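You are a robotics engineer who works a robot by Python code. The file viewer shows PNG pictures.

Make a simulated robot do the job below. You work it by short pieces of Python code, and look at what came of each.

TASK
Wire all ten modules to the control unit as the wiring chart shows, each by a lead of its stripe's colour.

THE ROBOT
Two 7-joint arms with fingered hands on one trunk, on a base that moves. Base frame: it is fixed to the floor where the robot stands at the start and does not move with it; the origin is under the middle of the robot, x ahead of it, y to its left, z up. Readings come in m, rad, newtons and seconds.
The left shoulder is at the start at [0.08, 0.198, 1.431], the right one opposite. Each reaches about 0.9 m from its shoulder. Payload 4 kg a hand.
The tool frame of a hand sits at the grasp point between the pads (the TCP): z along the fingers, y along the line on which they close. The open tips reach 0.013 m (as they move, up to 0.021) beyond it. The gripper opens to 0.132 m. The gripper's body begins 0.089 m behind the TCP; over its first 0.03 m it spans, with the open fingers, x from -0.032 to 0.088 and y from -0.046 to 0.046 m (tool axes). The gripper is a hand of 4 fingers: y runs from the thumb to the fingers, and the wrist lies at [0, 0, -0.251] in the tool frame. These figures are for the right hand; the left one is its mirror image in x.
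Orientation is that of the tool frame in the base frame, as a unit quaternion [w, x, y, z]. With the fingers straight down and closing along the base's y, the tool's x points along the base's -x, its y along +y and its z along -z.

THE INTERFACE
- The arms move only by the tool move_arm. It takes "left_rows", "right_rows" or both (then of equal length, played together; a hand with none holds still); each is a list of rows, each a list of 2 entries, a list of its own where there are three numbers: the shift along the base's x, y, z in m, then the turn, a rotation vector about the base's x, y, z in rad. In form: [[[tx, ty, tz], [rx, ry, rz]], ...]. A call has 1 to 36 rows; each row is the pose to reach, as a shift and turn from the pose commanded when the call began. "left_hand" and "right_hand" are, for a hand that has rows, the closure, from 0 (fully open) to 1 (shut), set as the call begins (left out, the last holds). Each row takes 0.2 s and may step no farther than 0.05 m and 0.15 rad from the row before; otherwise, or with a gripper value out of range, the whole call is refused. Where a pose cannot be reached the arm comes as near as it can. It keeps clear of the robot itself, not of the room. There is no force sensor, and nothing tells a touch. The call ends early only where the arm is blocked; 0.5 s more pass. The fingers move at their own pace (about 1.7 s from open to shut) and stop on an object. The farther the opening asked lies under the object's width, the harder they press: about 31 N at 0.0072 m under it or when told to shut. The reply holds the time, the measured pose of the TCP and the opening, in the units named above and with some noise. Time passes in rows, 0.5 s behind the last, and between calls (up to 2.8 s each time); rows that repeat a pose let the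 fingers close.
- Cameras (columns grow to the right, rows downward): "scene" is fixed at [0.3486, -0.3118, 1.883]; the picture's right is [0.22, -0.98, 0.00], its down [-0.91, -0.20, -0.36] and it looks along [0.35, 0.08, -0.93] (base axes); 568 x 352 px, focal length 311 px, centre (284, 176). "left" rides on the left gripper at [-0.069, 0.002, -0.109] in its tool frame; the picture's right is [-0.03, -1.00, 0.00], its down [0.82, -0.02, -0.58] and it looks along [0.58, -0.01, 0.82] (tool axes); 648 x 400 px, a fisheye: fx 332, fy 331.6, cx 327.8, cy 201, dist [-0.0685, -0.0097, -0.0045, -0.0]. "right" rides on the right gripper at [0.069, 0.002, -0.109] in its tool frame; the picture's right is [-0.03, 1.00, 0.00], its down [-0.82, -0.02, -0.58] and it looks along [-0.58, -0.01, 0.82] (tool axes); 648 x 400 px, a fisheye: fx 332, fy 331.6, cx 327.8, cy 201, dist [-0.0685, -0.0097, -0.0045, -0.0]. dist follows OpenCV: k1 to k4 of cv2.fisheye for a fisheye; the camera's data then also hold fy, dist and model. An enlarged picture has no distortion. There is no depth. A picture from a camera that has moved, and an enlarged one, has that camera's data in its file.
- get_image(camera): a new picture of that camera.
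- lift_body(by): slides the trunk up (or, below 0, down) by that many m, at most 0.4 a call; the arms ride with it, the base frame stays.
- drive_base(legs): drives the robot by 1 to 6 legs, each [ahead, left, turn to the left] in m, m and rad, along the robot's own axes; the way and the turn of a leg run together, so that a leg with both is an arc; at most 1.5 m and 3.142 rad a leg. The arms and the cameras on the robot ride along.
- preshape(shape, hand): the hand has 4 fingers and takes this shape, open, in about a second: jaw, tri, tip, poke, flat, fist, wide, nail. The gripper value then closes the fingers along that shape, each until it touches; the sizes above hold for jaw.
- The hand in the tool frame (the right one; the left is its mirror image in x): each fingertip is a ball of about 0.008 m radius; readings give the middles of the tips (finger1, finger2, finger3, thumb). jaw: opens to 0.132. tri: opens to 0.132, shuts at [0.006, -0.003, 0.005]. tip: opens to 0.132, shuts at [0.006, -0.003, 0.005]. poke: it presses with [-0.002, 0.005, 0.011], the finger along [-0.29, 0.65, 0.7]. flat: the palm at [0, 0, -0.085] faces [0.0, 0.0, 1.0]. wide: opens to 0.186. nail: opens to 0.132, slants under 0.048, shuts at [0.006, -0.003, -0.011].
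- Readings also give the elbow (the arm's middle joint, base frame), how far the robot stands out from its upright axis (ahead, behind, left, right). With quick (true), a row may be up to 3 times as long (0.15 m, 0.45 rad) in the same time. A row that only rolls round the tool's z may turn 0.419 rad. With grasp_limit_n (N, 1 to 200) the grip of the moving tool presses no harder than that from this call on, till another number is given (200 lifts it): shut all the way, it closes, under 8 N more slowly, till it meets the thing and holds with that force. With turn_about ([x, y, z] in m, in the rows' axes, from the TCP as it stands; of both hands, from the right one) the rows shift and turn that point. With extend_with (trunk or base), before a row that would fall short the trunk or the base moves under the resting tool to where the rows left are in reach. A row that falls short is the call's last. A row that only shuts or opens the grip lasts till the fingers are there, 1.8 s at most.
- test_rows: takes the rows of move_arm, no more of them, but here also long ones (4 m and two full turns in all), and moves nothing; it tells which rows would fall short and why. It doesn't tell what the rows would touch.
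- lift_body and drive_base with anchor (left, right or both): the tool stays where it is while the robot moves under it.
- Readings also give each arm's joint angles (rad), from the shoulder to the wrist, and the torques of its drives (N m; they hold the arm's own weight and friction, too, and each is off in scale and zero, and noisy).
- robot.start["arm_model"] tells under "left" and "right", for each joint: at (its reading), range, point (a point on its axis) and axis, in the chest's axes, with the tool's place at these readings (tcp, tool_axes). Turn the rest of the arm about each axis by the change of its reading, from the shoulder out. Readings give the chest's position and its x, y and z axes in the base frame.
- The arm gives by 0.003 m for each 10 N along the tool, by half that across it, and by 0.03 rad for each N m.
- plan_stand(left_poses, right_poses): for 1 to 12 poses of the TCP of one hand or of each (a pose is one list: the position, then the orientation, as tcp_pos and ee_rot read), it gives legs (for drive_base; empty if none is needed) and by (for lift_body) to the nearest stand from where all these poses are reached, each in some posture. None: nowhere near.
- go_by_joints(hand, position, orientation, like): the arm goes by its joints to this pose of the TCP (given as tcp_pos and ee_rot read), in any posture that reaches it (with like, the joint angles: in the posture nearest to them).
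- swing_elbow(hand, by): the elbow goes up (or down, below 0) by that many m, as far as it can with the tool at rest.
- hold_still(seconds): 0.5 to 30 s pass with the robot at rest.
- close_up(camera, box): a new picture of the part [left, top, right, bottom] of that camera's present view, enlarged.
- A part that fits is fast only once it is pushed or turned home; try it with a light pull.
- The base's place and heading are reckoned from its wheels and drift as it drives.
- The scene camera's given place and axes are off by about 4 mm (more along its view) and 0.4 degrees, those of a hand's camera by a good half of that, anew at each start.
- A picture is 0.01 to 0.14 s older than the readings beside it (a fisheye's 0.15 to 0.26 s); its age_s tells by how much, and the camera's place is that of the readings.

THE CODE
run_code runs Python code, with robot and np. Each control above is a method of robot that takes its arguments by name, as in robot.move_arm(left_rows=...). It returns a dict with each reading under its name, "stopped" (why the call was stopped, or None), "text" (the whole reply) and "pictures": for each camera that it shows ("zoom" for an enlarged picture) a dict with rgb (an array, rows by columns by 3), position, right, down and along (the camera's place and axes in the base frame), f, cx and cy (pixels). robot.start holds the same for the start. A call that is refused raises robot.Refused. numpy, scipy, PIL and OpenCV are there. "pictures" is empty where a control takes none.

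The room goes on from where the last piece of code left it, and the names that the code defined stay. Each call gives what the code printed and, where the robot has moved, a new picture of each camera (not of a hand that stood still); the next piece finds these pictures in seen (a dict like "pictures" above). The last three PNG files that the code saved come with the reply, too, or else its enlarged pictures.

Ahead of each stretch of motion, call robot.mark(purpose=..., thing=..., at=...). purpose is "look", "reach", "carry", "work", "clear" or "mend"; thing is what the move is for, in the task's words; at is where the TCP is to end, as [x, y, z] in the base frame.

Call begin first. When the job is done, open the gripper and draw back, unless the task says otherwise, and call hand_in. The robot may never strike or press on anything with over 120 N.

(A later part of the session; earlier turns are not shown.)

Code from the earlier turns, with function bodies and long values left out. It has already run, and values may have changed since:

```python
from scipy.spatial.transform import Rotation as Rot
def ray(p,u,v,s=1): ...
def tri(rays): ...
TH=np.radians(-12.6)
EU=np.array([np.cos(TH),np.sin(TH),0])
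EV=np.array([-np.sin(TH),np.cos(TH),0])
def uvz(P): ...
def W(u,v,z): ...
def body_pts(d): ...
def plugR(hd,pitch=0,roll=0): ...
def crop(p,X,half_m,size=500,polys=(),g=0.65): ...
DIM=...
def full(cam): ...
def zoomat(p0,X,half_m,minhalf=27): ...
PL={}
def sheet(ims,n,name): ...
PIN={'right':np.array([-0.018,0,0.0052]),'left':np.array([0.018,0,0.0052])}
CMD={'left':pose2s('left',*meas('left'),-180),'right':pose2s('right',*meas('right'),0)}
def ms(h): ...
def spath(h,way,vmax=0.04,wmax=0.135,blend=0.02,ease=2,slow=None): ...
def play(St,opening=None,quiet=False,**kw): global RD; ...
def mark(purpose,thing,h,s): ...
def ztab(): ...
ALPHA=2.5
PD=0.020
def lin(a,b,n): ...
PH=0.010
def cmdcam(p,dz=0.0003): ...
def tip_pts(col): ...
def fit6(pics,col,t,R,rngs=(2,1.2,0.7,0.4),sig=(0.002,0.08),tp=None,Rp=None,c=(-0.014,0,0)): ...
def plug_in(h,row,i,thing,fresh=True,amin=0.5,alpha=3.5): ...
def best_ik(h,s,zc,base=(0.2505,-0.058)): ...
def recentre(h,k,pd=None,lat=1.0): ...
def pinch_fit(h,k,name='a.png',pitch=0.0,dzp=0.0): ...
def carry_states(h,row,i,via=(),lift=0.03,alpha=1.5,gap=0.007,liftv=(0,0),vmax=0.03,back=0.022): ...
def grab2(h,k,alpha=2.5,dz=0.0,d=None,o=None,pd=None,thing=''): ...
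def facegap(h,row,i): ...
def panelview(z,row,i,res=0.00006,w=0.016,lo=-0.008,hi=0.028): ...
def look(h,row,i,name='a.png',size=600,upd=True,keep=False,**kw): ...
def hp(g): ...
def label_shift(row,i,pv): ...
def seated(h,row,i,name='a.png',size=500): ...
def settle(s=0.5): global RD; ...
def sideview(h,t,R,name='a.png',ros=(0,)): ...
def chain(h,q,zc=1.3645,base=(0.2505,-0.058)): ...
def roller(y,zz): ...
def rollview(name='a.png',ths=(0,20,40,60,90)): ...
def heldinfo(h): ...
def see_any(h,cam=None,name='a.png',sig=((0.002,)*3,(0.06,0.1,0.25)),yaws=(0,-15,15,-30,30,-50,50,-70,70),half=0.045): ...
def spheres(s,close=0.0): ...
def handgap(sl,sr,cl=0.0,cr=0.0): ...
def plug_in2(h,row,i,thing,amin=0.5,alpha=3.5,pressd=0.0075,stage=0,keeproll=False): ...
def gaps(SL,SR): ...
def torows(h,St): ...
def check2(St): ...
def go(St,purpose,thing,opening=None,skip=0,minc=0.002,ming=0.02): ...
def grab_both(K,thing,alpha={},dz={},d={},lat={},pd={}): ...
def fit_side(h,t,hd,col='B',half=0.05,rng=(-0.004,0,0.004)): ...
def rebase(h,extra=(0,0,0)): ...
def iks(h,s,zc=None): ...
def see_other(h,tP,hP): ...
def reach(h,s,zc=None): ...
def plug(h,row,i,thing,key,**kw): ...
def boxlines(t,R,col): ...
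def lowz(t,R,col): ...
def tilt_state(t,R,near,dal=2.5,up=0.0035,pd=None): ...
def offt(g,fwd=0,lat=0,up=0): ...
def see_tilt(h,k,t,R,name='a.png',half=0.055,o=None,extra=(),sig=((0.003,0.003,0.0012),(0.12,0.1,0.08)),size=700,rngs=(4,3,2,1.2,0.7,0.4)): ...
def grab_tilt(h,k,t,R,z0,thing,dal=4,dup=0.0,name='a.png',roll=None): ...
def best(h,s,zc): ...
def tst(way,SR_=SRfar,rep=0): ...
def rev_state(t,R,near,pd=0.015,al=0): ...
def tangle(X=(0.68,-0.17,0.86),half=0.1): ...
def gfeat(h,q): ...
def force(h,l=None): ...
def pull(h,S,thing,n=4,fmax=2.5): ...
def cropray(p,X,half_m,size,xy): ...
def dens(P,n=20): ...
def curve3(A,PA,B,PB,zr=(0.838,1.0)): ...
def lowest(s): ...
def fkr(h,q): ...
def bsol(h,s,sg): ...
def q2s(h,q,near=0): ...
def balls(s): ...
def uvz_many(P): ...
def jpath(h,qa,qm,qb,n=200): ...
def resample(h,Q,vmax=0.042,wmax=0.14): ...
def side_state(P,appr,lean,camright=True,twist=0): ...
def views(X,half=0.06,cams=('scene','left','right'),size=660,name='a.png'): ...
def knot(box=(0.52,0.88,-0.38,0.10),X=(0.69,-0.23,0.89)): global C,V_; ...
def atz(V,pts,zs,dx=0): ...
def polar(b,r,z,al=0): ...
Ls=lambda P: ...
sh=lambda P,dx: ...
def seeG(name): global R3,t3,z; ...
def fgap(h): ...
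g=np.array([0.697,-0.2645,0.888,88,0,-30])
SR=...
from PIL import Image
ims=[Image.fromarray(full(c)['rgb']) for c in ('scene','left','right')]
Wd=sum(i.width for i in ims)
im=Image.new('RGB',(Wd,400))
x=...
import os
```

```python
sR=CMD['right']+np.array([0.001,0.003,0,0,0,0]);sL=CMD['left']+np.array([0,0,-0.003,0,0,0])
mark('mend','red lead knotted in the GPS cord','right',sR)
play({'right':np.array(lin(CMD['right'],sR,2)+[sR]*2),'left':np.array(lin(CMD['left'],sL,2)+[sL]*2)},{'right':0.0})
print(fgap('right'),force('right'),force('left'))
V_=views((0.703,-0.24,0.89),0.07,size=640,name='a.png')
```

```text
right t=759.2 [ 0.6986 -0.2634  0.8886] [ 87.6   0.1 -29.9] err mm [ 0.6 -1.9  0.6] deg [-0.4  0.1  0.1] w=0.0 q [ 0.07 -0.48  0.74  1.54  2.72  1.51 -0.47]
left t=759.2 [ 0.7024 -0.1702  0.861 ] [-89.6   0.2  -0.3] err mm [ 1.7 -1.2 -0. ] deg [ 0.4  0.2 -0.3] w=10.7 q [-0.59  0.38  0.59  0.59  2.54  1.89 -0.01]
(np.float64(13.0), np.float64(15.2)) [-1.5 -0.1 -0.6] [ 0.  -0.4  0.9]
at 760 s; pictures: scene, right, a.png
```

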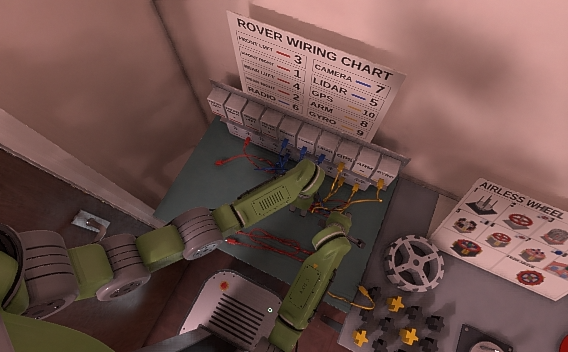

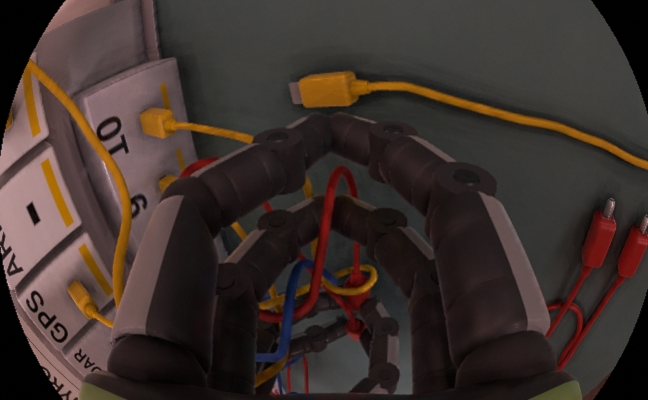

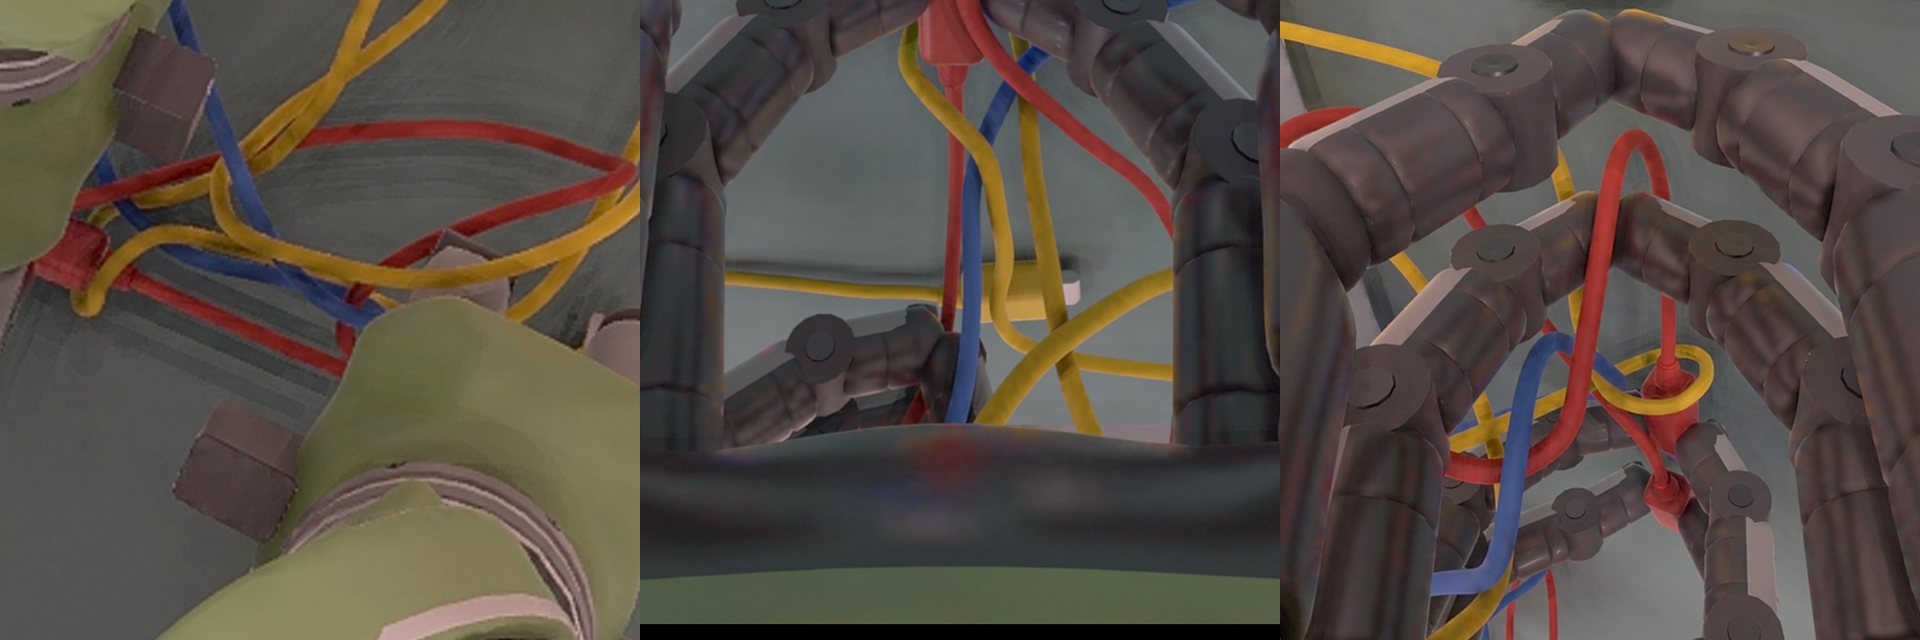

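```python
sR=CMD['right']+np.array([0.001,-0.022,-0.006,0,0,0]);sL=CMD['left']+np.array([0,-0.009,0,0,0,0])
print(lowest(sR),check2({'right':[sR],'left':[sL]}))
mark('mend','red lead knotted in the GPS cord','right',sR)
play({'right':np.array(lin(CMD['right'],sR,5)),'left':np.array(lin(CMD['left'],sL,5))})
print(fgap('right'),force('right'),force('left'))
V_=views((0.703,-0.24,0.89),0.07,size=640,name='a.png')
```

```text
0.8640500000000002 every row is in reach
left fingertips at the last pose, as now bent (base frame): [[0.641, -0.29, 0.861], [0.634, -0.325, 0.862], [0.656, -0.33, 0.862], [0.664, -0.295, 0.862]]
right fingertips at the last pose, as now bent (base frame): [[0.607, -0.464, 0.879], [0.616, -0.429, 0.879], [0.624, -0.431, 0.883], [0.614, -0.467, 0.884]]
right t=763.8 [ 0.6999 -0.2859  0.8809] [ 87.6   0.2 -29.8] err mm [ 0.9 -2.4 -1.1] deg [-0.4  0.2  0.2] w=0.0 q [ 0.14 -0.47  0.73  1.52  2.76  1.49 -0.54]
left t=763.8 [ 0.701  -0.1791  0.8599] [-89.6   0.2  -0.3] err mm [ 0.3 -1.1 -1.1] deg [ 0.4  0.2 -0.3] w=10.7 q [-0.6   0.41  0.56  0.57  2.55  1.88  0.01]
(np.float64(8.9), np.float64(9.5)) [-1.8 -0.5 -0.5] [-0.1 -0.4  0.8]
at 765 s; pictures: scene, right, left, a.png
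```

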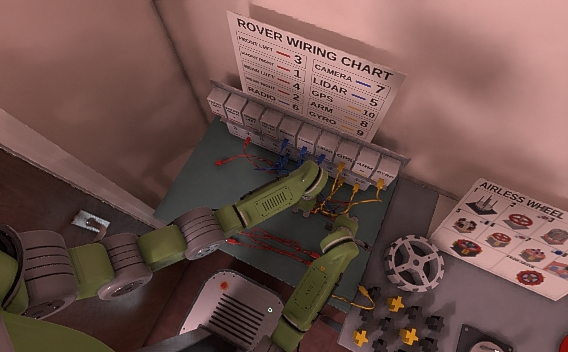

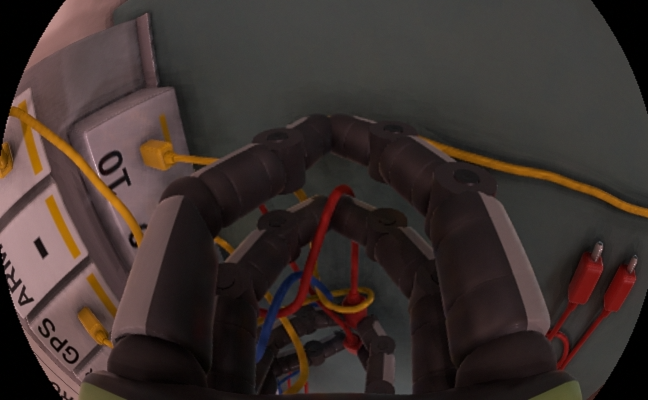

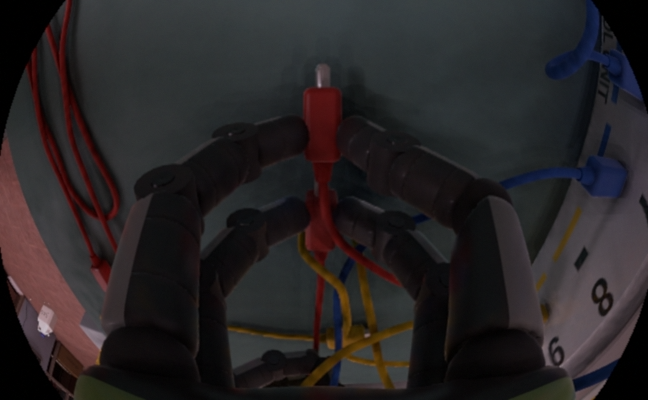

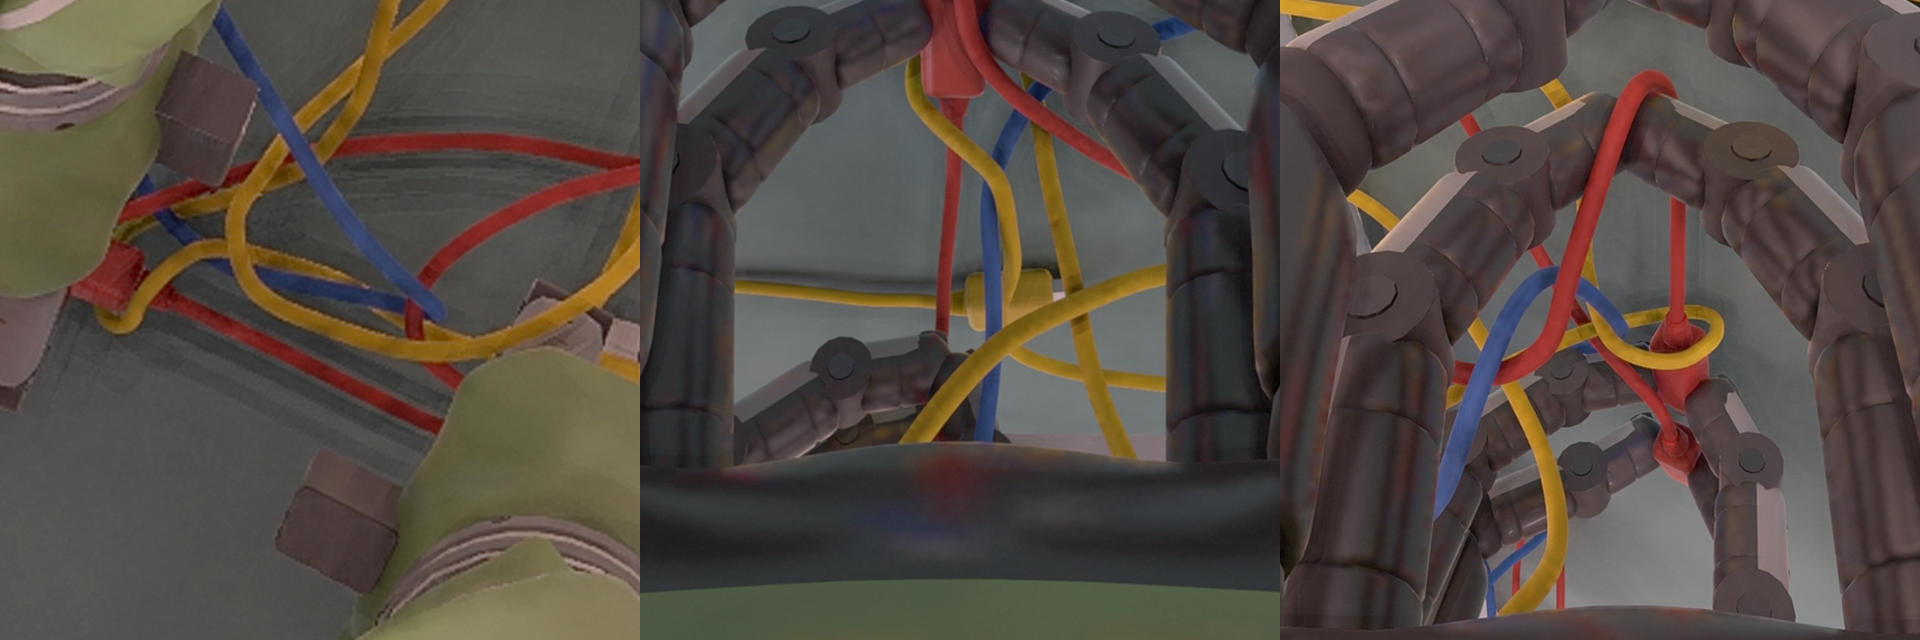

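```python
V_=views((0.702,-0.198,0.862),0.028,size=660,name='a.png')
for h in CMD: print(h,ms(h).round(4))
```

```text
left [  0.701   -0.1791   0.8599 -89.5787   0.1956  -0.3051]
right [  0.6999  -0.2859   0.8809  87.6048   0.2087 -29.809 ]
at 768 s; pictures: a.png
```

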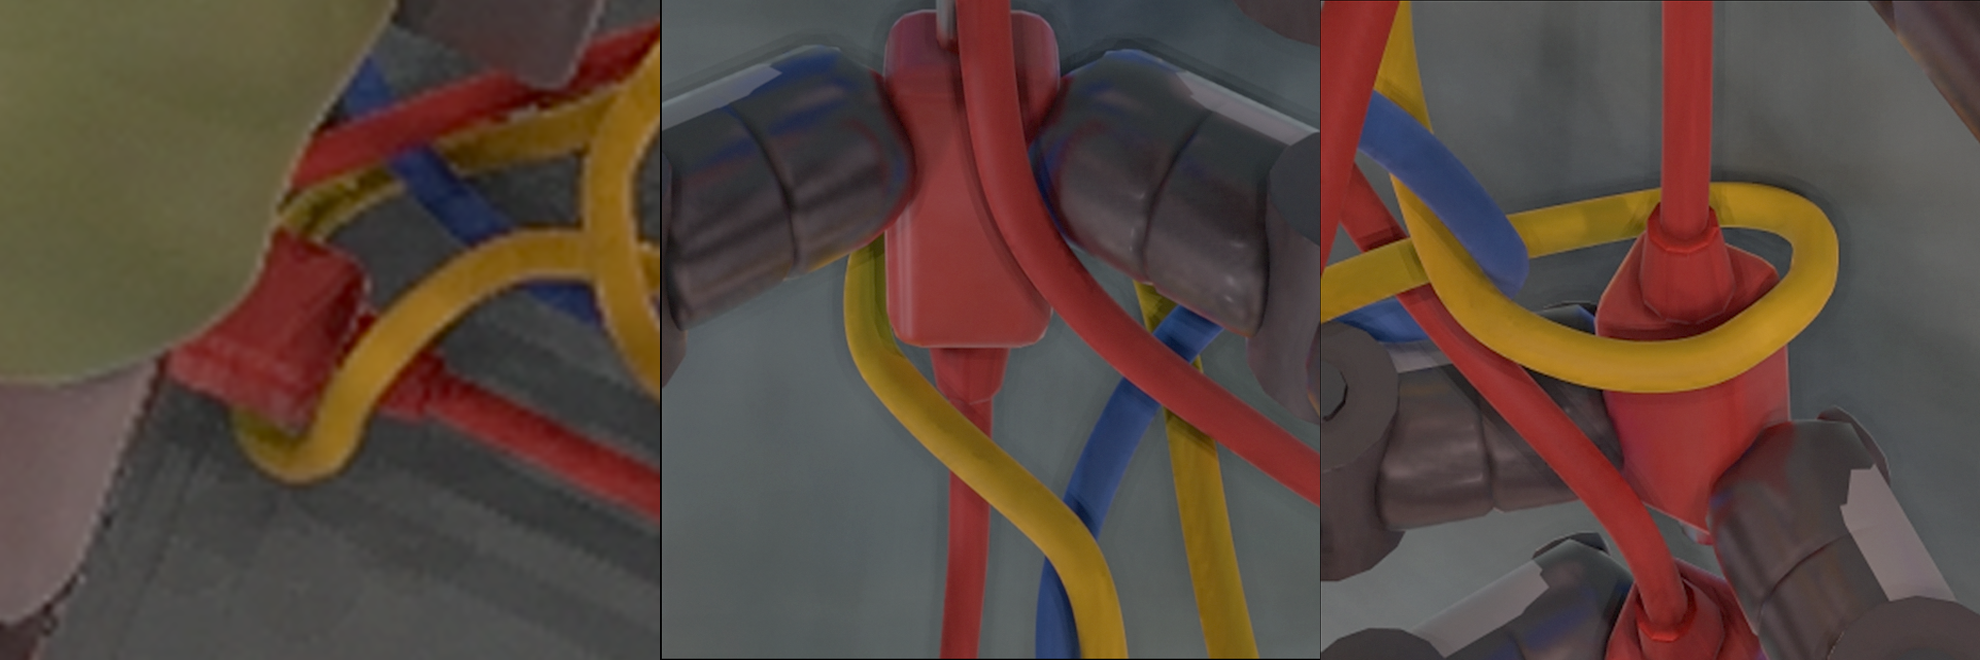

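```python
PL_=[(866,260),(862,310),(875,355),(920,405),(980,455),(1040,505),(1085,555),(1103,620)]
PR_=[(1405,150),(1425,230),(1460,295),(1530,340),(1620,365),(1700,362),(1765,325),(1808,275),(1812,235),(1775,208),(1700,205),(1600,218),(1520,235),(1400,265),(1330,285)]
c=curve3(V_['left'],sh(PL_,660),V_['right'],sh(PR_,1320))
PS_=[(600,120),(500,150),(400,175),(300,205),(255,420),(270,455),(310,465),(340,420),(380,355),(440,295),(510,255),(580,250)]
c=curve3(V_['scene'],PS_,V_['right'],sh(PR_,1320))
print('plug rear');print(uvz(tri([cropray(*V_['left'],(972-660,403)),cropray(*V_['right'],(1686-1320,215)),cropray(*V_['scene'],(430,392))])[0]))
```

```text
(206, 260) []
   (202, 310) []
   (215, 355) [array([ 0.6922, -0.2027,  0.8607]), array([ 0.6917, -0.2087,  0.8544])]
   (260, 405) [array([ 0.6964, -0.2025,  0.8666]), array([ 0.696 , -0.212 ,  0.8574])]
   (320, 455) [array([ 0.7016, -0.2042,  0.8706]), array([ 0.7016, -0.2133,  0.8621])]
   (380, 505) [array([ 0.7066, -0.2069,  0.8733]), array([ 0.7069, -0.214 ,  0.8671])]
   (425, 555) [array([ 0.7106, -0.211 ,  0.875 ]), array([ 0.7106, -0.215 ,  0.8716])]
   (443, 620) [array([ 0.7123, -0.2173,  0.8766]), array([ 0.7121, -0.2177,  0.8762])]
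   (600, 120) []
   (500, 150) [array([ 0.7216, -0.2049,  0.8657]), array([ 0.7203, -0.205 ,  0.8698])]
   (400, 175) [array([ 0.7157, -0.1982,  0.8668]), array([ 0.7177, -0.1979,  0.859 ])]
   (300, 205) [array([ 0.7107, -0.1914,  0.863 ]), array([ 0.7147, -0.1908,  0.8485])]
   (255, 420) [array([ 0.6942, -0.1952,  0.8542]), array([ 0.697 , -0.1949,  0.8435])]
   (270, 455) [array([ 0.6927, -0.1975,  0.8513]), array([ 0.6941, -0.1973,  0.8461])]
   (310, 465) [array([ 0.692 , -0.2011,  0.8565]), array([ 0.6941, -0.2009,  0.8484])]
   (340, 420) [array([ 0.6946, -0.202 ,  0.8642]), array([ 0.6986, -0.2016,  0.8489])]
   (380, 355) [array([ 0.6999, -0.2029,  0.869 ]), array([ 0.7042, -0.2025,  0.8528])]
   (440, 295) [array([ 0.706 , -0.2055,  0.8722]), array([ 0.7094, -0.2052,  0.8596])]
   (510, 255) [array([ 0.711 , -0.2095,  0.8741]), array([ 0.7129, -0.2093,  0.8673])]
   (580, 250) [array([ 0.7139, -0.2146,  0.8747]), array([ 0.7138, -0.2146,  0.8744])]
plug rear
[ 0.7009 -0.2088  0.8589]
at 768 s; pictures: none, as the robot has not moved
```

```python
a=CMD['left']+np.array([0.003,0,0,0,0,0]);b=a+np.array([0,-0.006,0,0,0,0])
sR=CMD['right']+np.array([0.004,-0.008,0,0,0,0])
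mark('mend','red lead knotted in the GPS cord','left',b)
play({'left':np.array(lin(CMD['left'],a,2)+lin(a,b,3)),'right':np.array(lin(CMD['right'],sR,5))})
print(force('right'),force('left'))
V_=views((0.704,-0.204,0.862),0.028,size=660,name='a.png')
```

```text
left t=769.4 [ 0.7039 -0.1868  0.8594] [-89.6   0.2  -0.3] err mm [ 0.2 -2.8 -1.6] deg [ 0.4  0.2 -0.3] w=10.7 q [-0.61  0.45  0.53  0.55  2.56  1.86  0.03]
right t=769.4 [ 0.7024 -0.2929  0.8826] [ 87.6   0.1 -29.9] err mm [-0.6 -1.4  0.6] deg [-0.4  0.1  0.1] w=0.0 q [ 0.16 -0.45  0.72  1.5   2.77  1.49 -0.56]
[-1.8 -0.8 -0.4] [ 0.  -0.6  1.2]
at 770 s; pictures: scene, right, left, a.png
```

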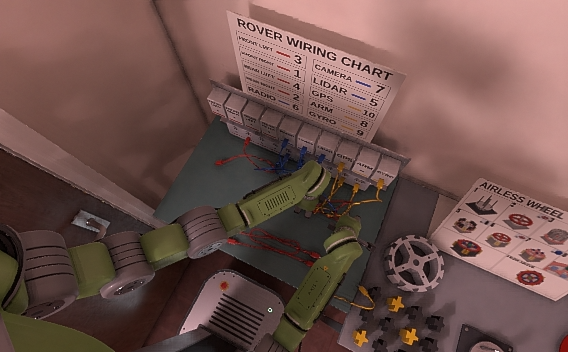

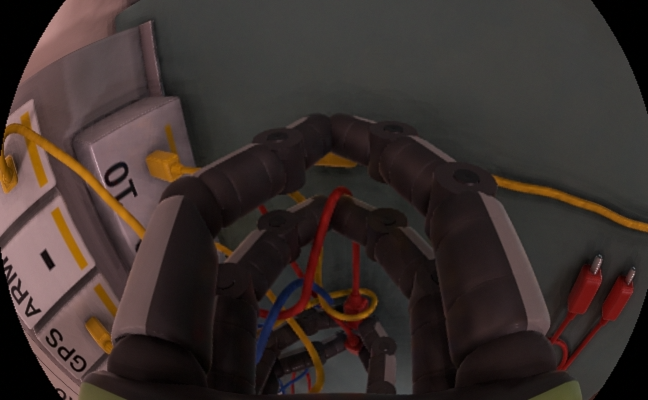

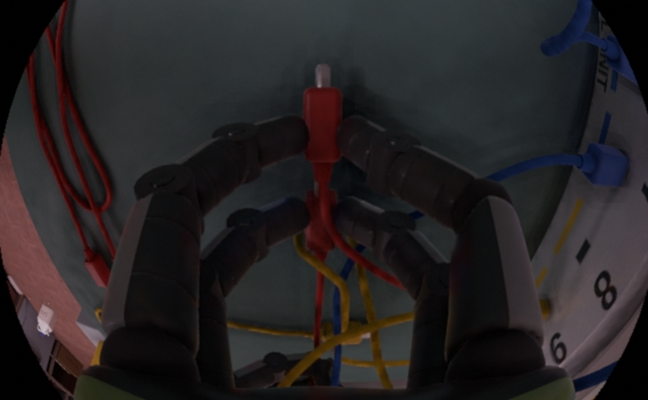

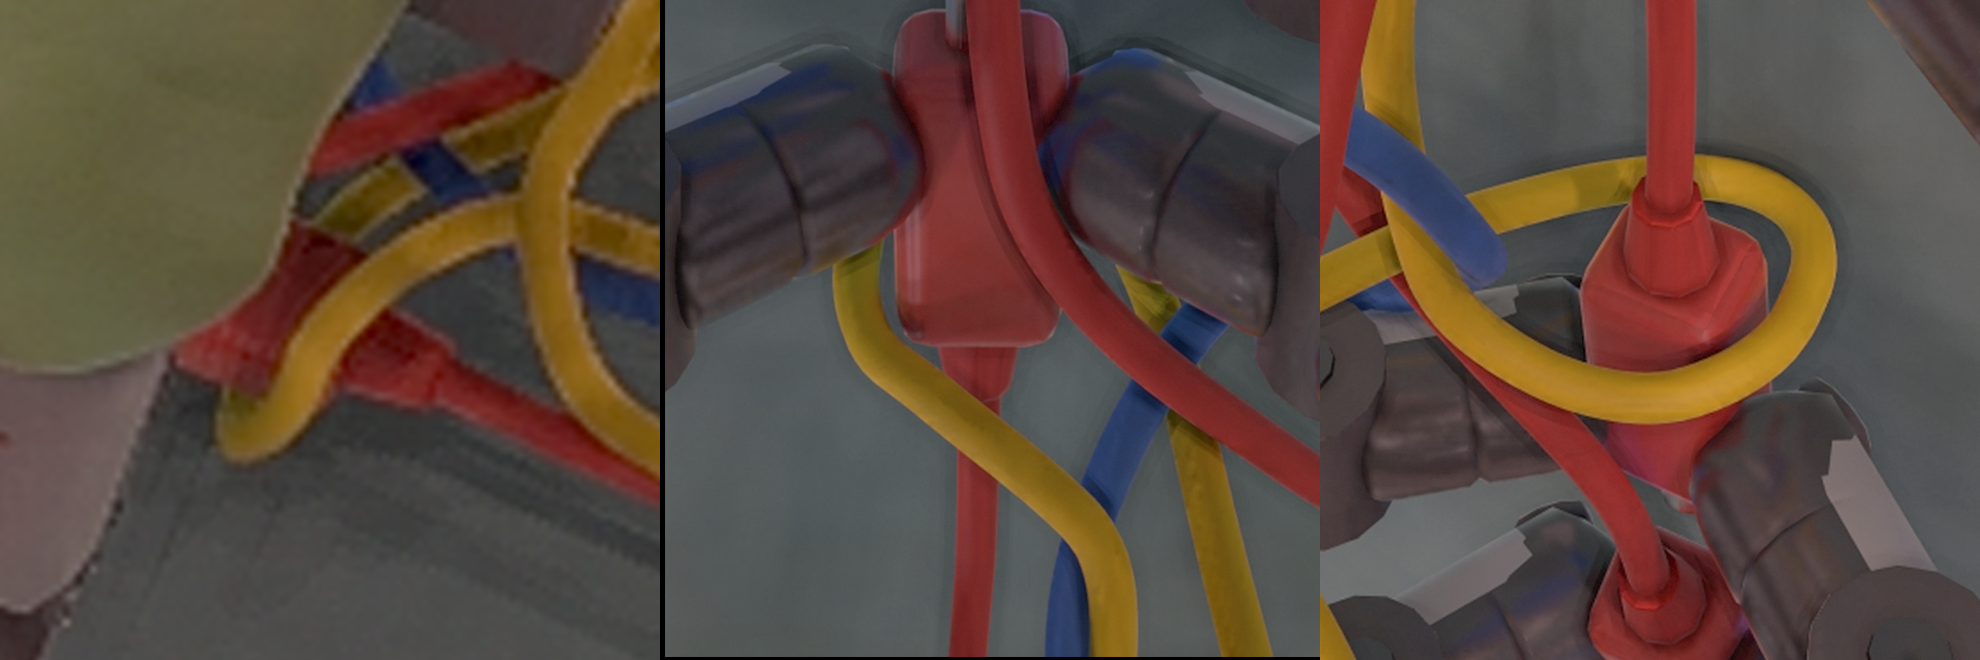

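```python
sR=CMD['right']+np.array([0.002,-0.026,0.0,0,0,0])
mark('mend','red lead knotted in the GPS cord','right',sR)
play({'left':np.array([CMD['left']]*9),'right':np.array([CMD['right']]*3+lin(CMD['right'],sR,6))},{'left':0.024})
print(force('right'),force('left'))
V_=views((0.704,-0.225,0.865),0.055,size=660,name='a.png')
```

```text
left t=773.4 [ 0.7038 -0.1867  0.8595] [-89.6   0.2  -0.3] err mm [ 0.1 -2.7 -1.5] deg [ 0.4  0.2 -0.3] w=23.6 q [-0.61  0.45  0.53  0.55  2.56  1.86  0.03]
right t=773.4 [ 0.7047 -0.3191  0.8826] [ 87.6   0.2 -29.8] err mm [-0.3 -1.6  0.6] deg [-0.4  0.2  0.2] w=0.0 q [ 0.24 -0.42  0.72  1.48  2.81  1.5  -0.65]
[-1.9 -0.8 -0.9] [-0.  -0.6  0.6]
at 775 s; pictures: scene, right, left, a.png
```

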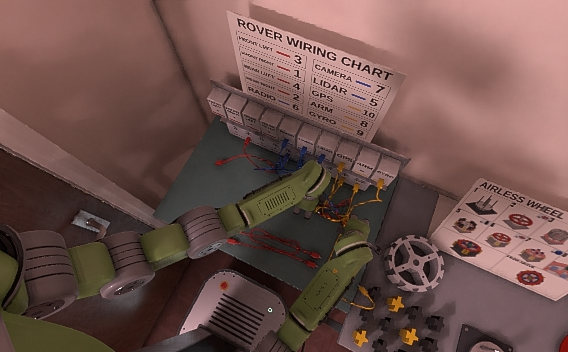

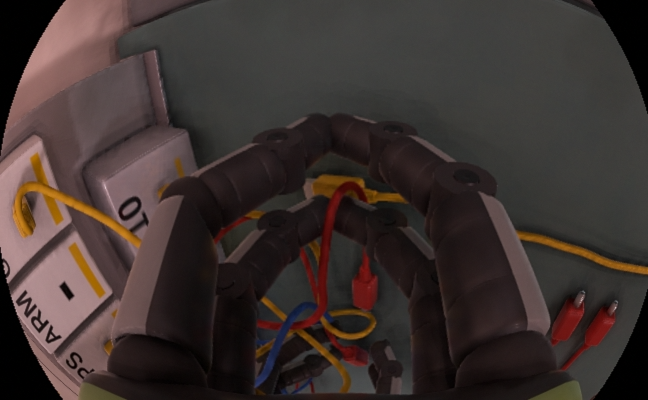

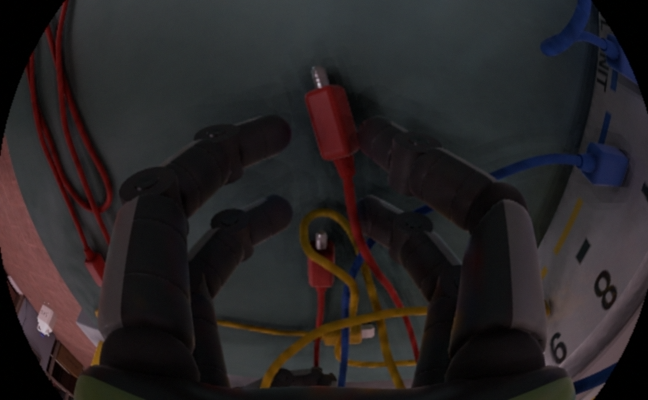

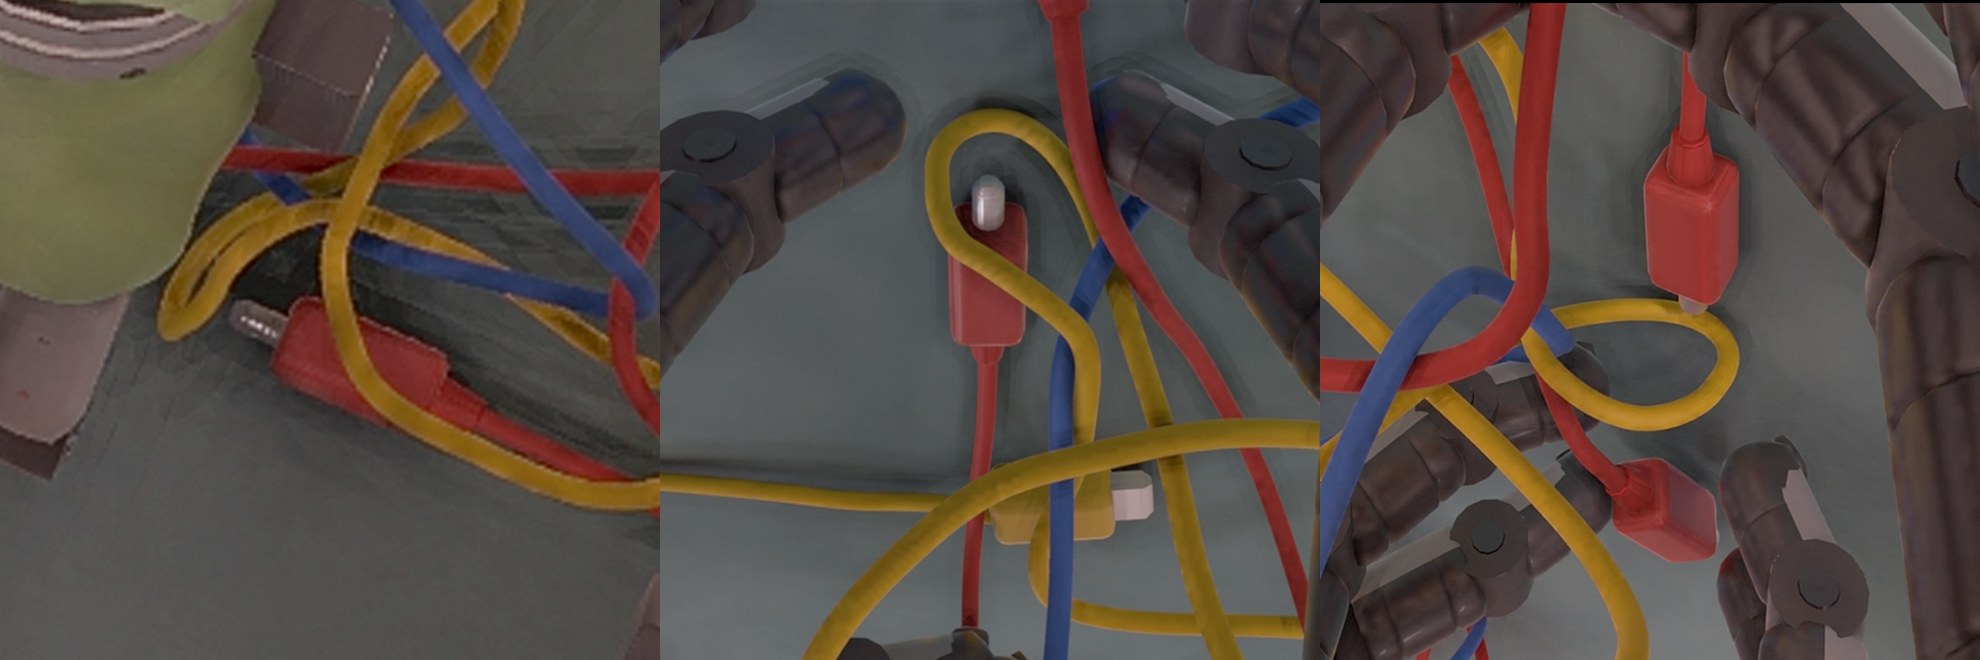

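```python
V_=views((0.735,-0.245,0.90),0.125,cams=('scene',),size=1100,name='a.png')
VL=views((0.735,-0.245,0.90),0.10,cams=('left','right'),size=950,name='b.png')
```

```text
at 778 s; pictures: a.png, b.png
```

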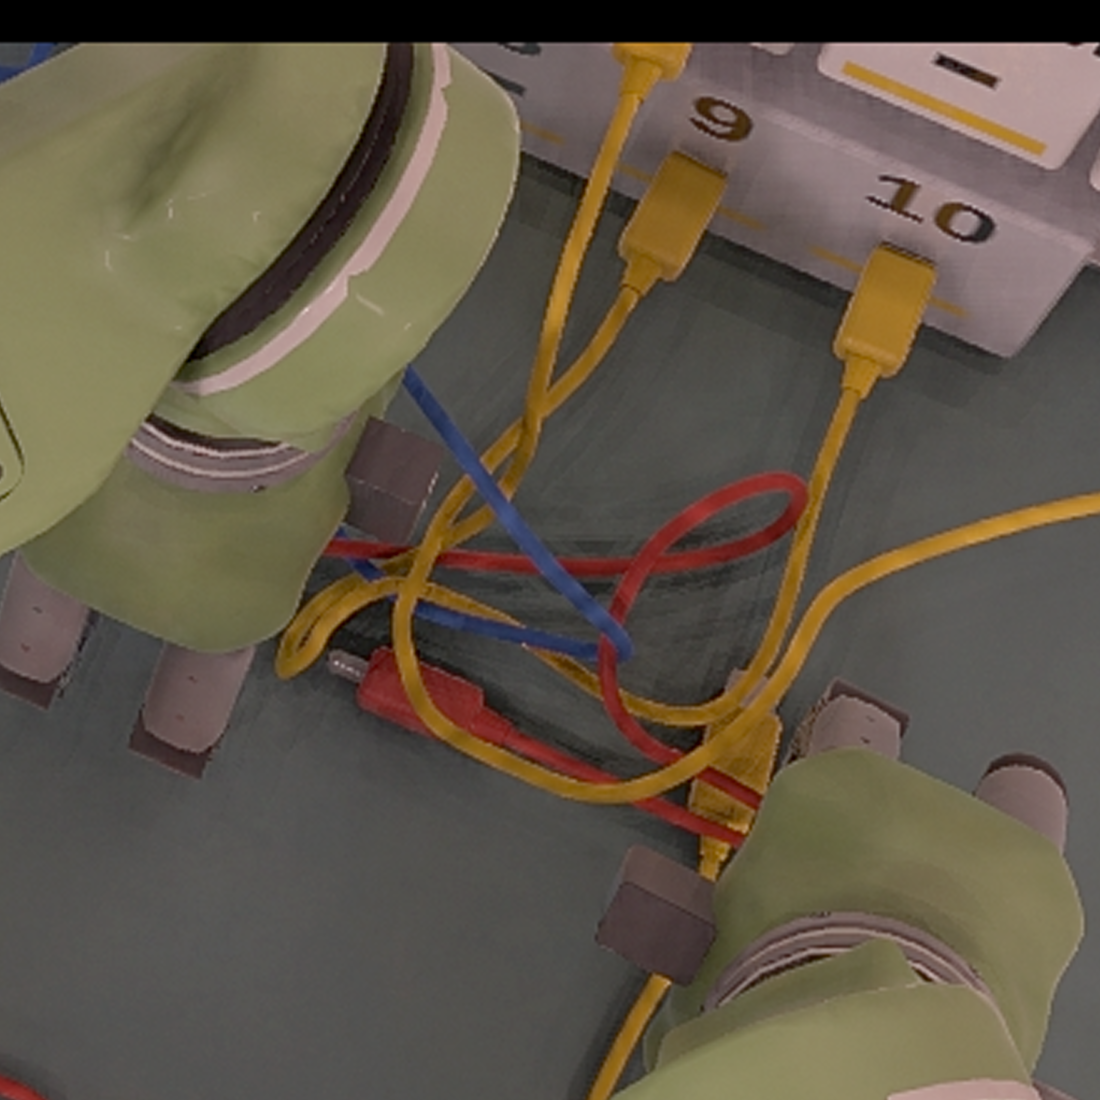

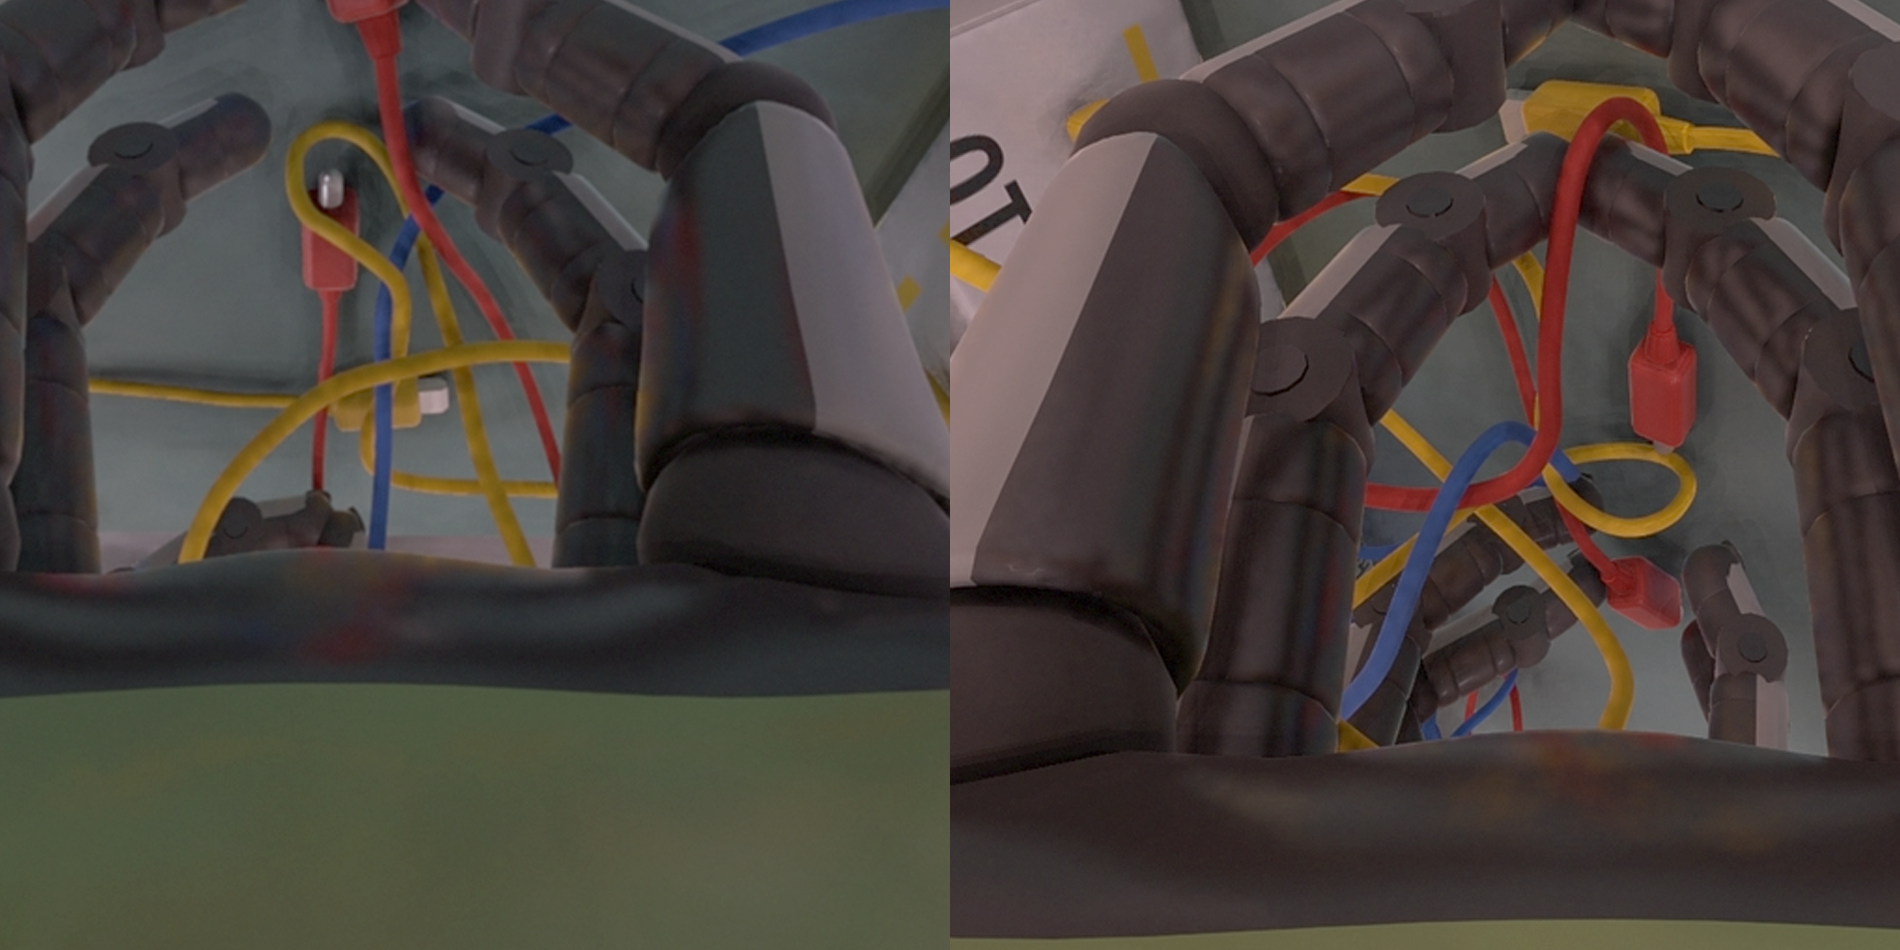

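```python
S_=V_['scene'];R_=VL['right'];L_=VL['left']
print('B3 scene/right');c=curve3(S_,[(410,375),(460,445),(520,530),(570,590),(622,638),(600,655),(550,645),(500,635),(450,620)],R_,sh([(1345,710),(1385,660),(1410,580),(1440,510),(1470,460),(1505,432),(1535,440),(1560,465),(1570,480)],950))
print('B3 scene/left');c=curve3(S_,[(600,655),(550,645),(500,635),(450,620),(420,612),(375,572),(345,538)],L_,[(570,120),(520,135),(435,195),(405,240),(385,300),(382,400),(378,545)])
print('Y2 scene/right');c=curve3(S_,[(470,490),(440,530),(410,590),(402,640),(430,720),(520,770)],R_,sh([(1385,420),(1450,480),(1520,545),(1590,620),(1620,680),(1610,725)],950))
print('Y2 scene/left');c=curve3(S_,[(440,530),(410,590),(402,640),(430,720),(520,770)],L_,[(570,352),(480,352),(380,372),(300,410),(230,480),(190,560)])
print('Y3u scene/left');c=curve3(S_,[(525,450),(495,510),(460,530),(400,560),(370,570)],L_,[(370,135),(400,190),(425,250),(450,340),(480,460),(520,560)])
print('Y3l scene/left');c=curve3(S_,[(330,605),(400,590),(480,610),(560,660),(650,710),(720,710)],L_,[(295,200),(340,240),(395,280),(402,350),(385,400),(367,440),(385,478),(450,487),(555,490)])
print('R4 scene/left');c=curve3(S_,[(335,548),(400,555),(500,563),(620,568),(720,560)],L_,[(385,60),(395,150),(420,210),(450,255),(500,330),(535,400),(555,480)])
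print('R4 scene/right');c=curve3(S_,[(680,525),(640,570),(620,600),(608,650),(620,710),(660,755),(740,795)],R_,sh([(1370,498),(1430,500),(1490,490),(1535,460),(1552,400),(1555,290),(1575,180),(1610,110)],950))
```

```text
B3 scene/right
   (410, 375) []
   (460, 445) []
   (520, 530) []
   (570, 590) [array([ 0.7155, -0.2519,  0.94  ])]
   (622, 638) [array([ 0.7091, -0.2659,  0.9443])]
   (600, 655) [array([ 0.7172, -0.2647,  0.8999])]
   (550, 645) [array([ 0.7181, -0.2539,  0.8879])]
   (500, 635) [array([ 0.7173, -0.2428,  0.8815])]
   (450, 620) [array([ 0.7173, -0.2311,  0.8763])]
B3 scene/left
   (600, 655) [array([ 0.7157, -0.2645,  0.9044])]
   (550, 645) [array([ 0.7161, -0.2537,  0.894 ])]
   (500, 635) [array([ 0.7161, -0.2428,  0.8849])]
   (450, 620) [array([ 0.7159, -0.2311,  0.8801])]
   (420, 612) [array([ 0.7237, -0.2239,  0.8505]), array([ 0.7159, -0.2241,  0.8761])]
   (375, 572) [array([ 0.7273, -0.2105,  0.8532]), array([ 0.7136, -0.2113,  0.8982])]
   (345, 538) [array([ 0.731 , -0.2008,  0.8569]), array([ 0.7116, -0.2025,  0.9189])]
Y2 scene/right
   (470, 490) [array([ 0.7452, -0.2233,  0.8865])]
   (440, 530) [array([ 0.7322, -0.2207,  0.8889])]
   (410, 590) [array([ 0.7149, -0.2201,  0.8934])]
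   (402, 640) [array([ 0.7018, -0.2231,  0.8986])]
   (430, 720) [array([ 0.6835, -0.2359,  0.9122])]
   (520, 770) [array([ 0.6794, -0.2579,  0.9202])]
Y2 scene/left
   (440, 530) [array([ 0.7324, -0.2207,  0.8879])]
   (410, 590) [array([ 0.7154, -0.2201,  0.8921])]
   (402, 640) [array([ 0.702 , -0.2231,  0.8972])]
   (430, 720) [array([ 0.6855, -0.236 ,  0.9055])]
   (520, 770) [array([ 0.6884, -0.2589,  0.8878])]
Y3u scene/left
   (525, 450) []
   (495, 510) [array([ 0.7347, -0.2302,  0.9102])]
   (460, 530) [array([ 0.7313, -0.2249,  0.8968])]
   (400, 560) [array([ 0.726 , -0.215 ,  0.8741])]
   (370, 570) [array([ 0.7231, -0.2094,  0.8659])]
Y3l scene/left
   (330, 605) [array([ 0.7085, -0.2045,  0.8753])]
   (400, 590) [array([ 0.7181, -0.2178,  0.8781])]
   (480, 610) [array([ 0.7142, -0.2362,  0.9028])]
   (560, 660) [array([ 0.7151, -0.2572,  0.8899])]
   (650, 710) [array([ 0.7168, -0.2807,  0.8776])]
   (720, 710) [array([ 0.7237, -0.2952,  0.8768])]
R4 scene/left
   (335, 548) [array([ 0.7232, -0.2   ,  0.8704])]
   (400, 555) [array([ 0.7298, -0.2144,  0.8656])]
   (500, 563) [array([ 0.7402, -0.2364,  0.8581])]
   (620, 568) [array([ 0.7532, -0.2626,  0.853 ])]
   (720, 560) [array([ 0.764 , -0.2832,  0.8561])]
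R4 scene/right
   (680, 525) []
   (640, 570) []
   (620, 600) [array([ 0.726 , -0.2634,  0.9154])]
   (608, 650) [array([ 0.7157, -0.2655,  0.9111])]
   (620, 710) [array([ 0.7053, -0.2732,  0.9068]), array([ 0.7135, -0.2744,  0.8791])]
   (660, 755) [array([ 0.6987, -0.2848,  0.91  ]), array([ 0.7023, -0.2855,  0.8973])]
   (740, 795) [array([ 0.6933, -0.3028,  0.9265]), array([ 0.7029, -0.3054,  0.8926])]
at 778 s; pictures: none, as the robot has not moved
```

```python
print(PIN,{k:(uvz(v[0]).round(4),) for k,v in PL.items()})
```

```text
{'right': array([-0.018 ,  0.    ,  0.0052]), 'left': array([0.018 , 0.    , 0.0052])} {'R1a': (array([0.7092, 0.1981, 0.8466]),), 'R1b': (array([ 0.7703, -0.0437,  0.8466]),), 'Y1a': (array([0.7224, 0.2604, 0.8466]),), 'Y1b': (array([0.694 , 0.1755, 0.8466]),), 'B1a': (array([ 0.6776, -0.0476,  0.8466]),), 'B1b': (array([0.5909, 0.1872, 0.8466]),), 'B2a': (array([0.6022, 0.1418, 0.8466]),), 'B2b': (array([0.6042, 0.0875, 0.8466]),), 'Y2a': (array([ 0.5475, -0.0283,  0.8473]),), 'Y2b': (array([0.5645, 0.0099, 0.8466]),), 'R2a': (array([0.5222, 0.0298, 0.8466]),), 'R2b': (array([0.488 , 0.0214, 0.8466]),), 'R3a': (array([ 0.5699, -0.2719,  0.8466]),), 'R3b': (array([ 0.539 , -0.2723,  0.8466]),), 'R4a': (array([ 0.5724, -0.1202,  0.8466]),), 'R4b': (array([ 0.5992, -0.0504,  0.8466]),), 'B3a': (array([ 0.7324, -0.1467,  0.8471]),), 'B3b': (array([ 0.7283, -0.0526,  0.8466]),), 'Y3a': (array([ 0.7547, -0.3915,  0.8466]),), 'Y3b': (array([ 0.7686, -0.2894,  0.8458]),)}
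at 778 s; pictures: none, as the robot has not moved
```

```python
print(DIM,PD,PH,ALPHA,ztab())
```

```text
{'R': {'L': 0.027571236237034273, 'W': 0.01376969576148532, 'H': 0.013082420917794378, 'r': 0.003039328042439967}, 'B': {'L': 0.027967387203080975, 'W': 0.015864479225266778, 'H': 0.012980559834193047, 'r': 0.003124325208295958}, 'Y': {'L': 0.0281149719292029, 'W': 0.01594598367257225, 'H': 0.013230501697592708, 'r': 0.003283311384946064}} 0.02 0.01 2.5 0.8400643684263336
at 778 s; pictures: none, as the robot has not moved
```

```python
def fitfree(cams,col,P,hd,rolls=(0,22,45,-22),pitches=(0,),half=0.035,name='a.png',sig=((0.005,0.005,0.004),(0.25,0.25,0.2)),dxy=(0,),size=600):
    X=W(*P);Z=[]
    for c in cams:
        p0=full(c);p0=cmdcam(p0) if c!='scene' else p0;z=zoomat(p0,X,half+0.005)
        if z is not None: Z.append(cmdcam(z) if c!='scene' else z)
    res=[]
    for r in rolls:
      for pi in pitches:
        for a in dxy:
          for b in dxy:
            R=plugR(TH+np.radians(hd),np.radians(pi),np.radians(r));res.append(fit6(Z,col,X+0.014*R[:,0]+a*EU+b*EV,R,(4,3,2,1.2,0.7,0.4),sig))
    o=max(res,key=lambda o:o[2]);t,R=o[:2]
    print('face',uvz(t).round(4),'ypr',Rot.from_matrix(plugR(TH).T@R).as_euler('ZYX',degrees=True).round(1),'n',o[2],round(o[3],2),'low %.1f'%((lowz(t,R,col)-ztab())*1000))
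    sheet([crop(z,t-0.014*R[:,0],half,size,[(t+body_pts(DIM[col])@R.T,(0,255,0),True),(t+tip_pts(col)@R.T,(0,255,255),True)]) for z in Z],len(Z),name);return t,R
p=full('left');pr=full('right')
Xa=tri([ray(p,329,122),ray(pr,353,354)])[0];print(uvz(Xa))
Xb=tri([ray(p,321,268),ray(pr,365,292)])[0];print(uvz(Xb))
PL['R4a']=fitfree(('left','right'),'R',uvz(Xa),100,name='a.png',dxy=(-0.002,0.002))
PL['R4b']=fitfree(('left','right'),'R',uvz(Xb),90,name='b.png',dxy=(-0.002,0.002))
```

```text
[ 0.7077 -0.1471  0.8528]
[ 0.7037 -0.2325  0.8481]
face [ 0.702  -0.133   0.8488] ypr [109.5  20.6 -13.4] n 115 1.12 low 2.8
face [ 0.7035 -0.2175  0.8474] ypr [90.9  0.9 -2.3] n 109 1.11 low 0.8
at 784 s; pictures: a.png, b.png
```

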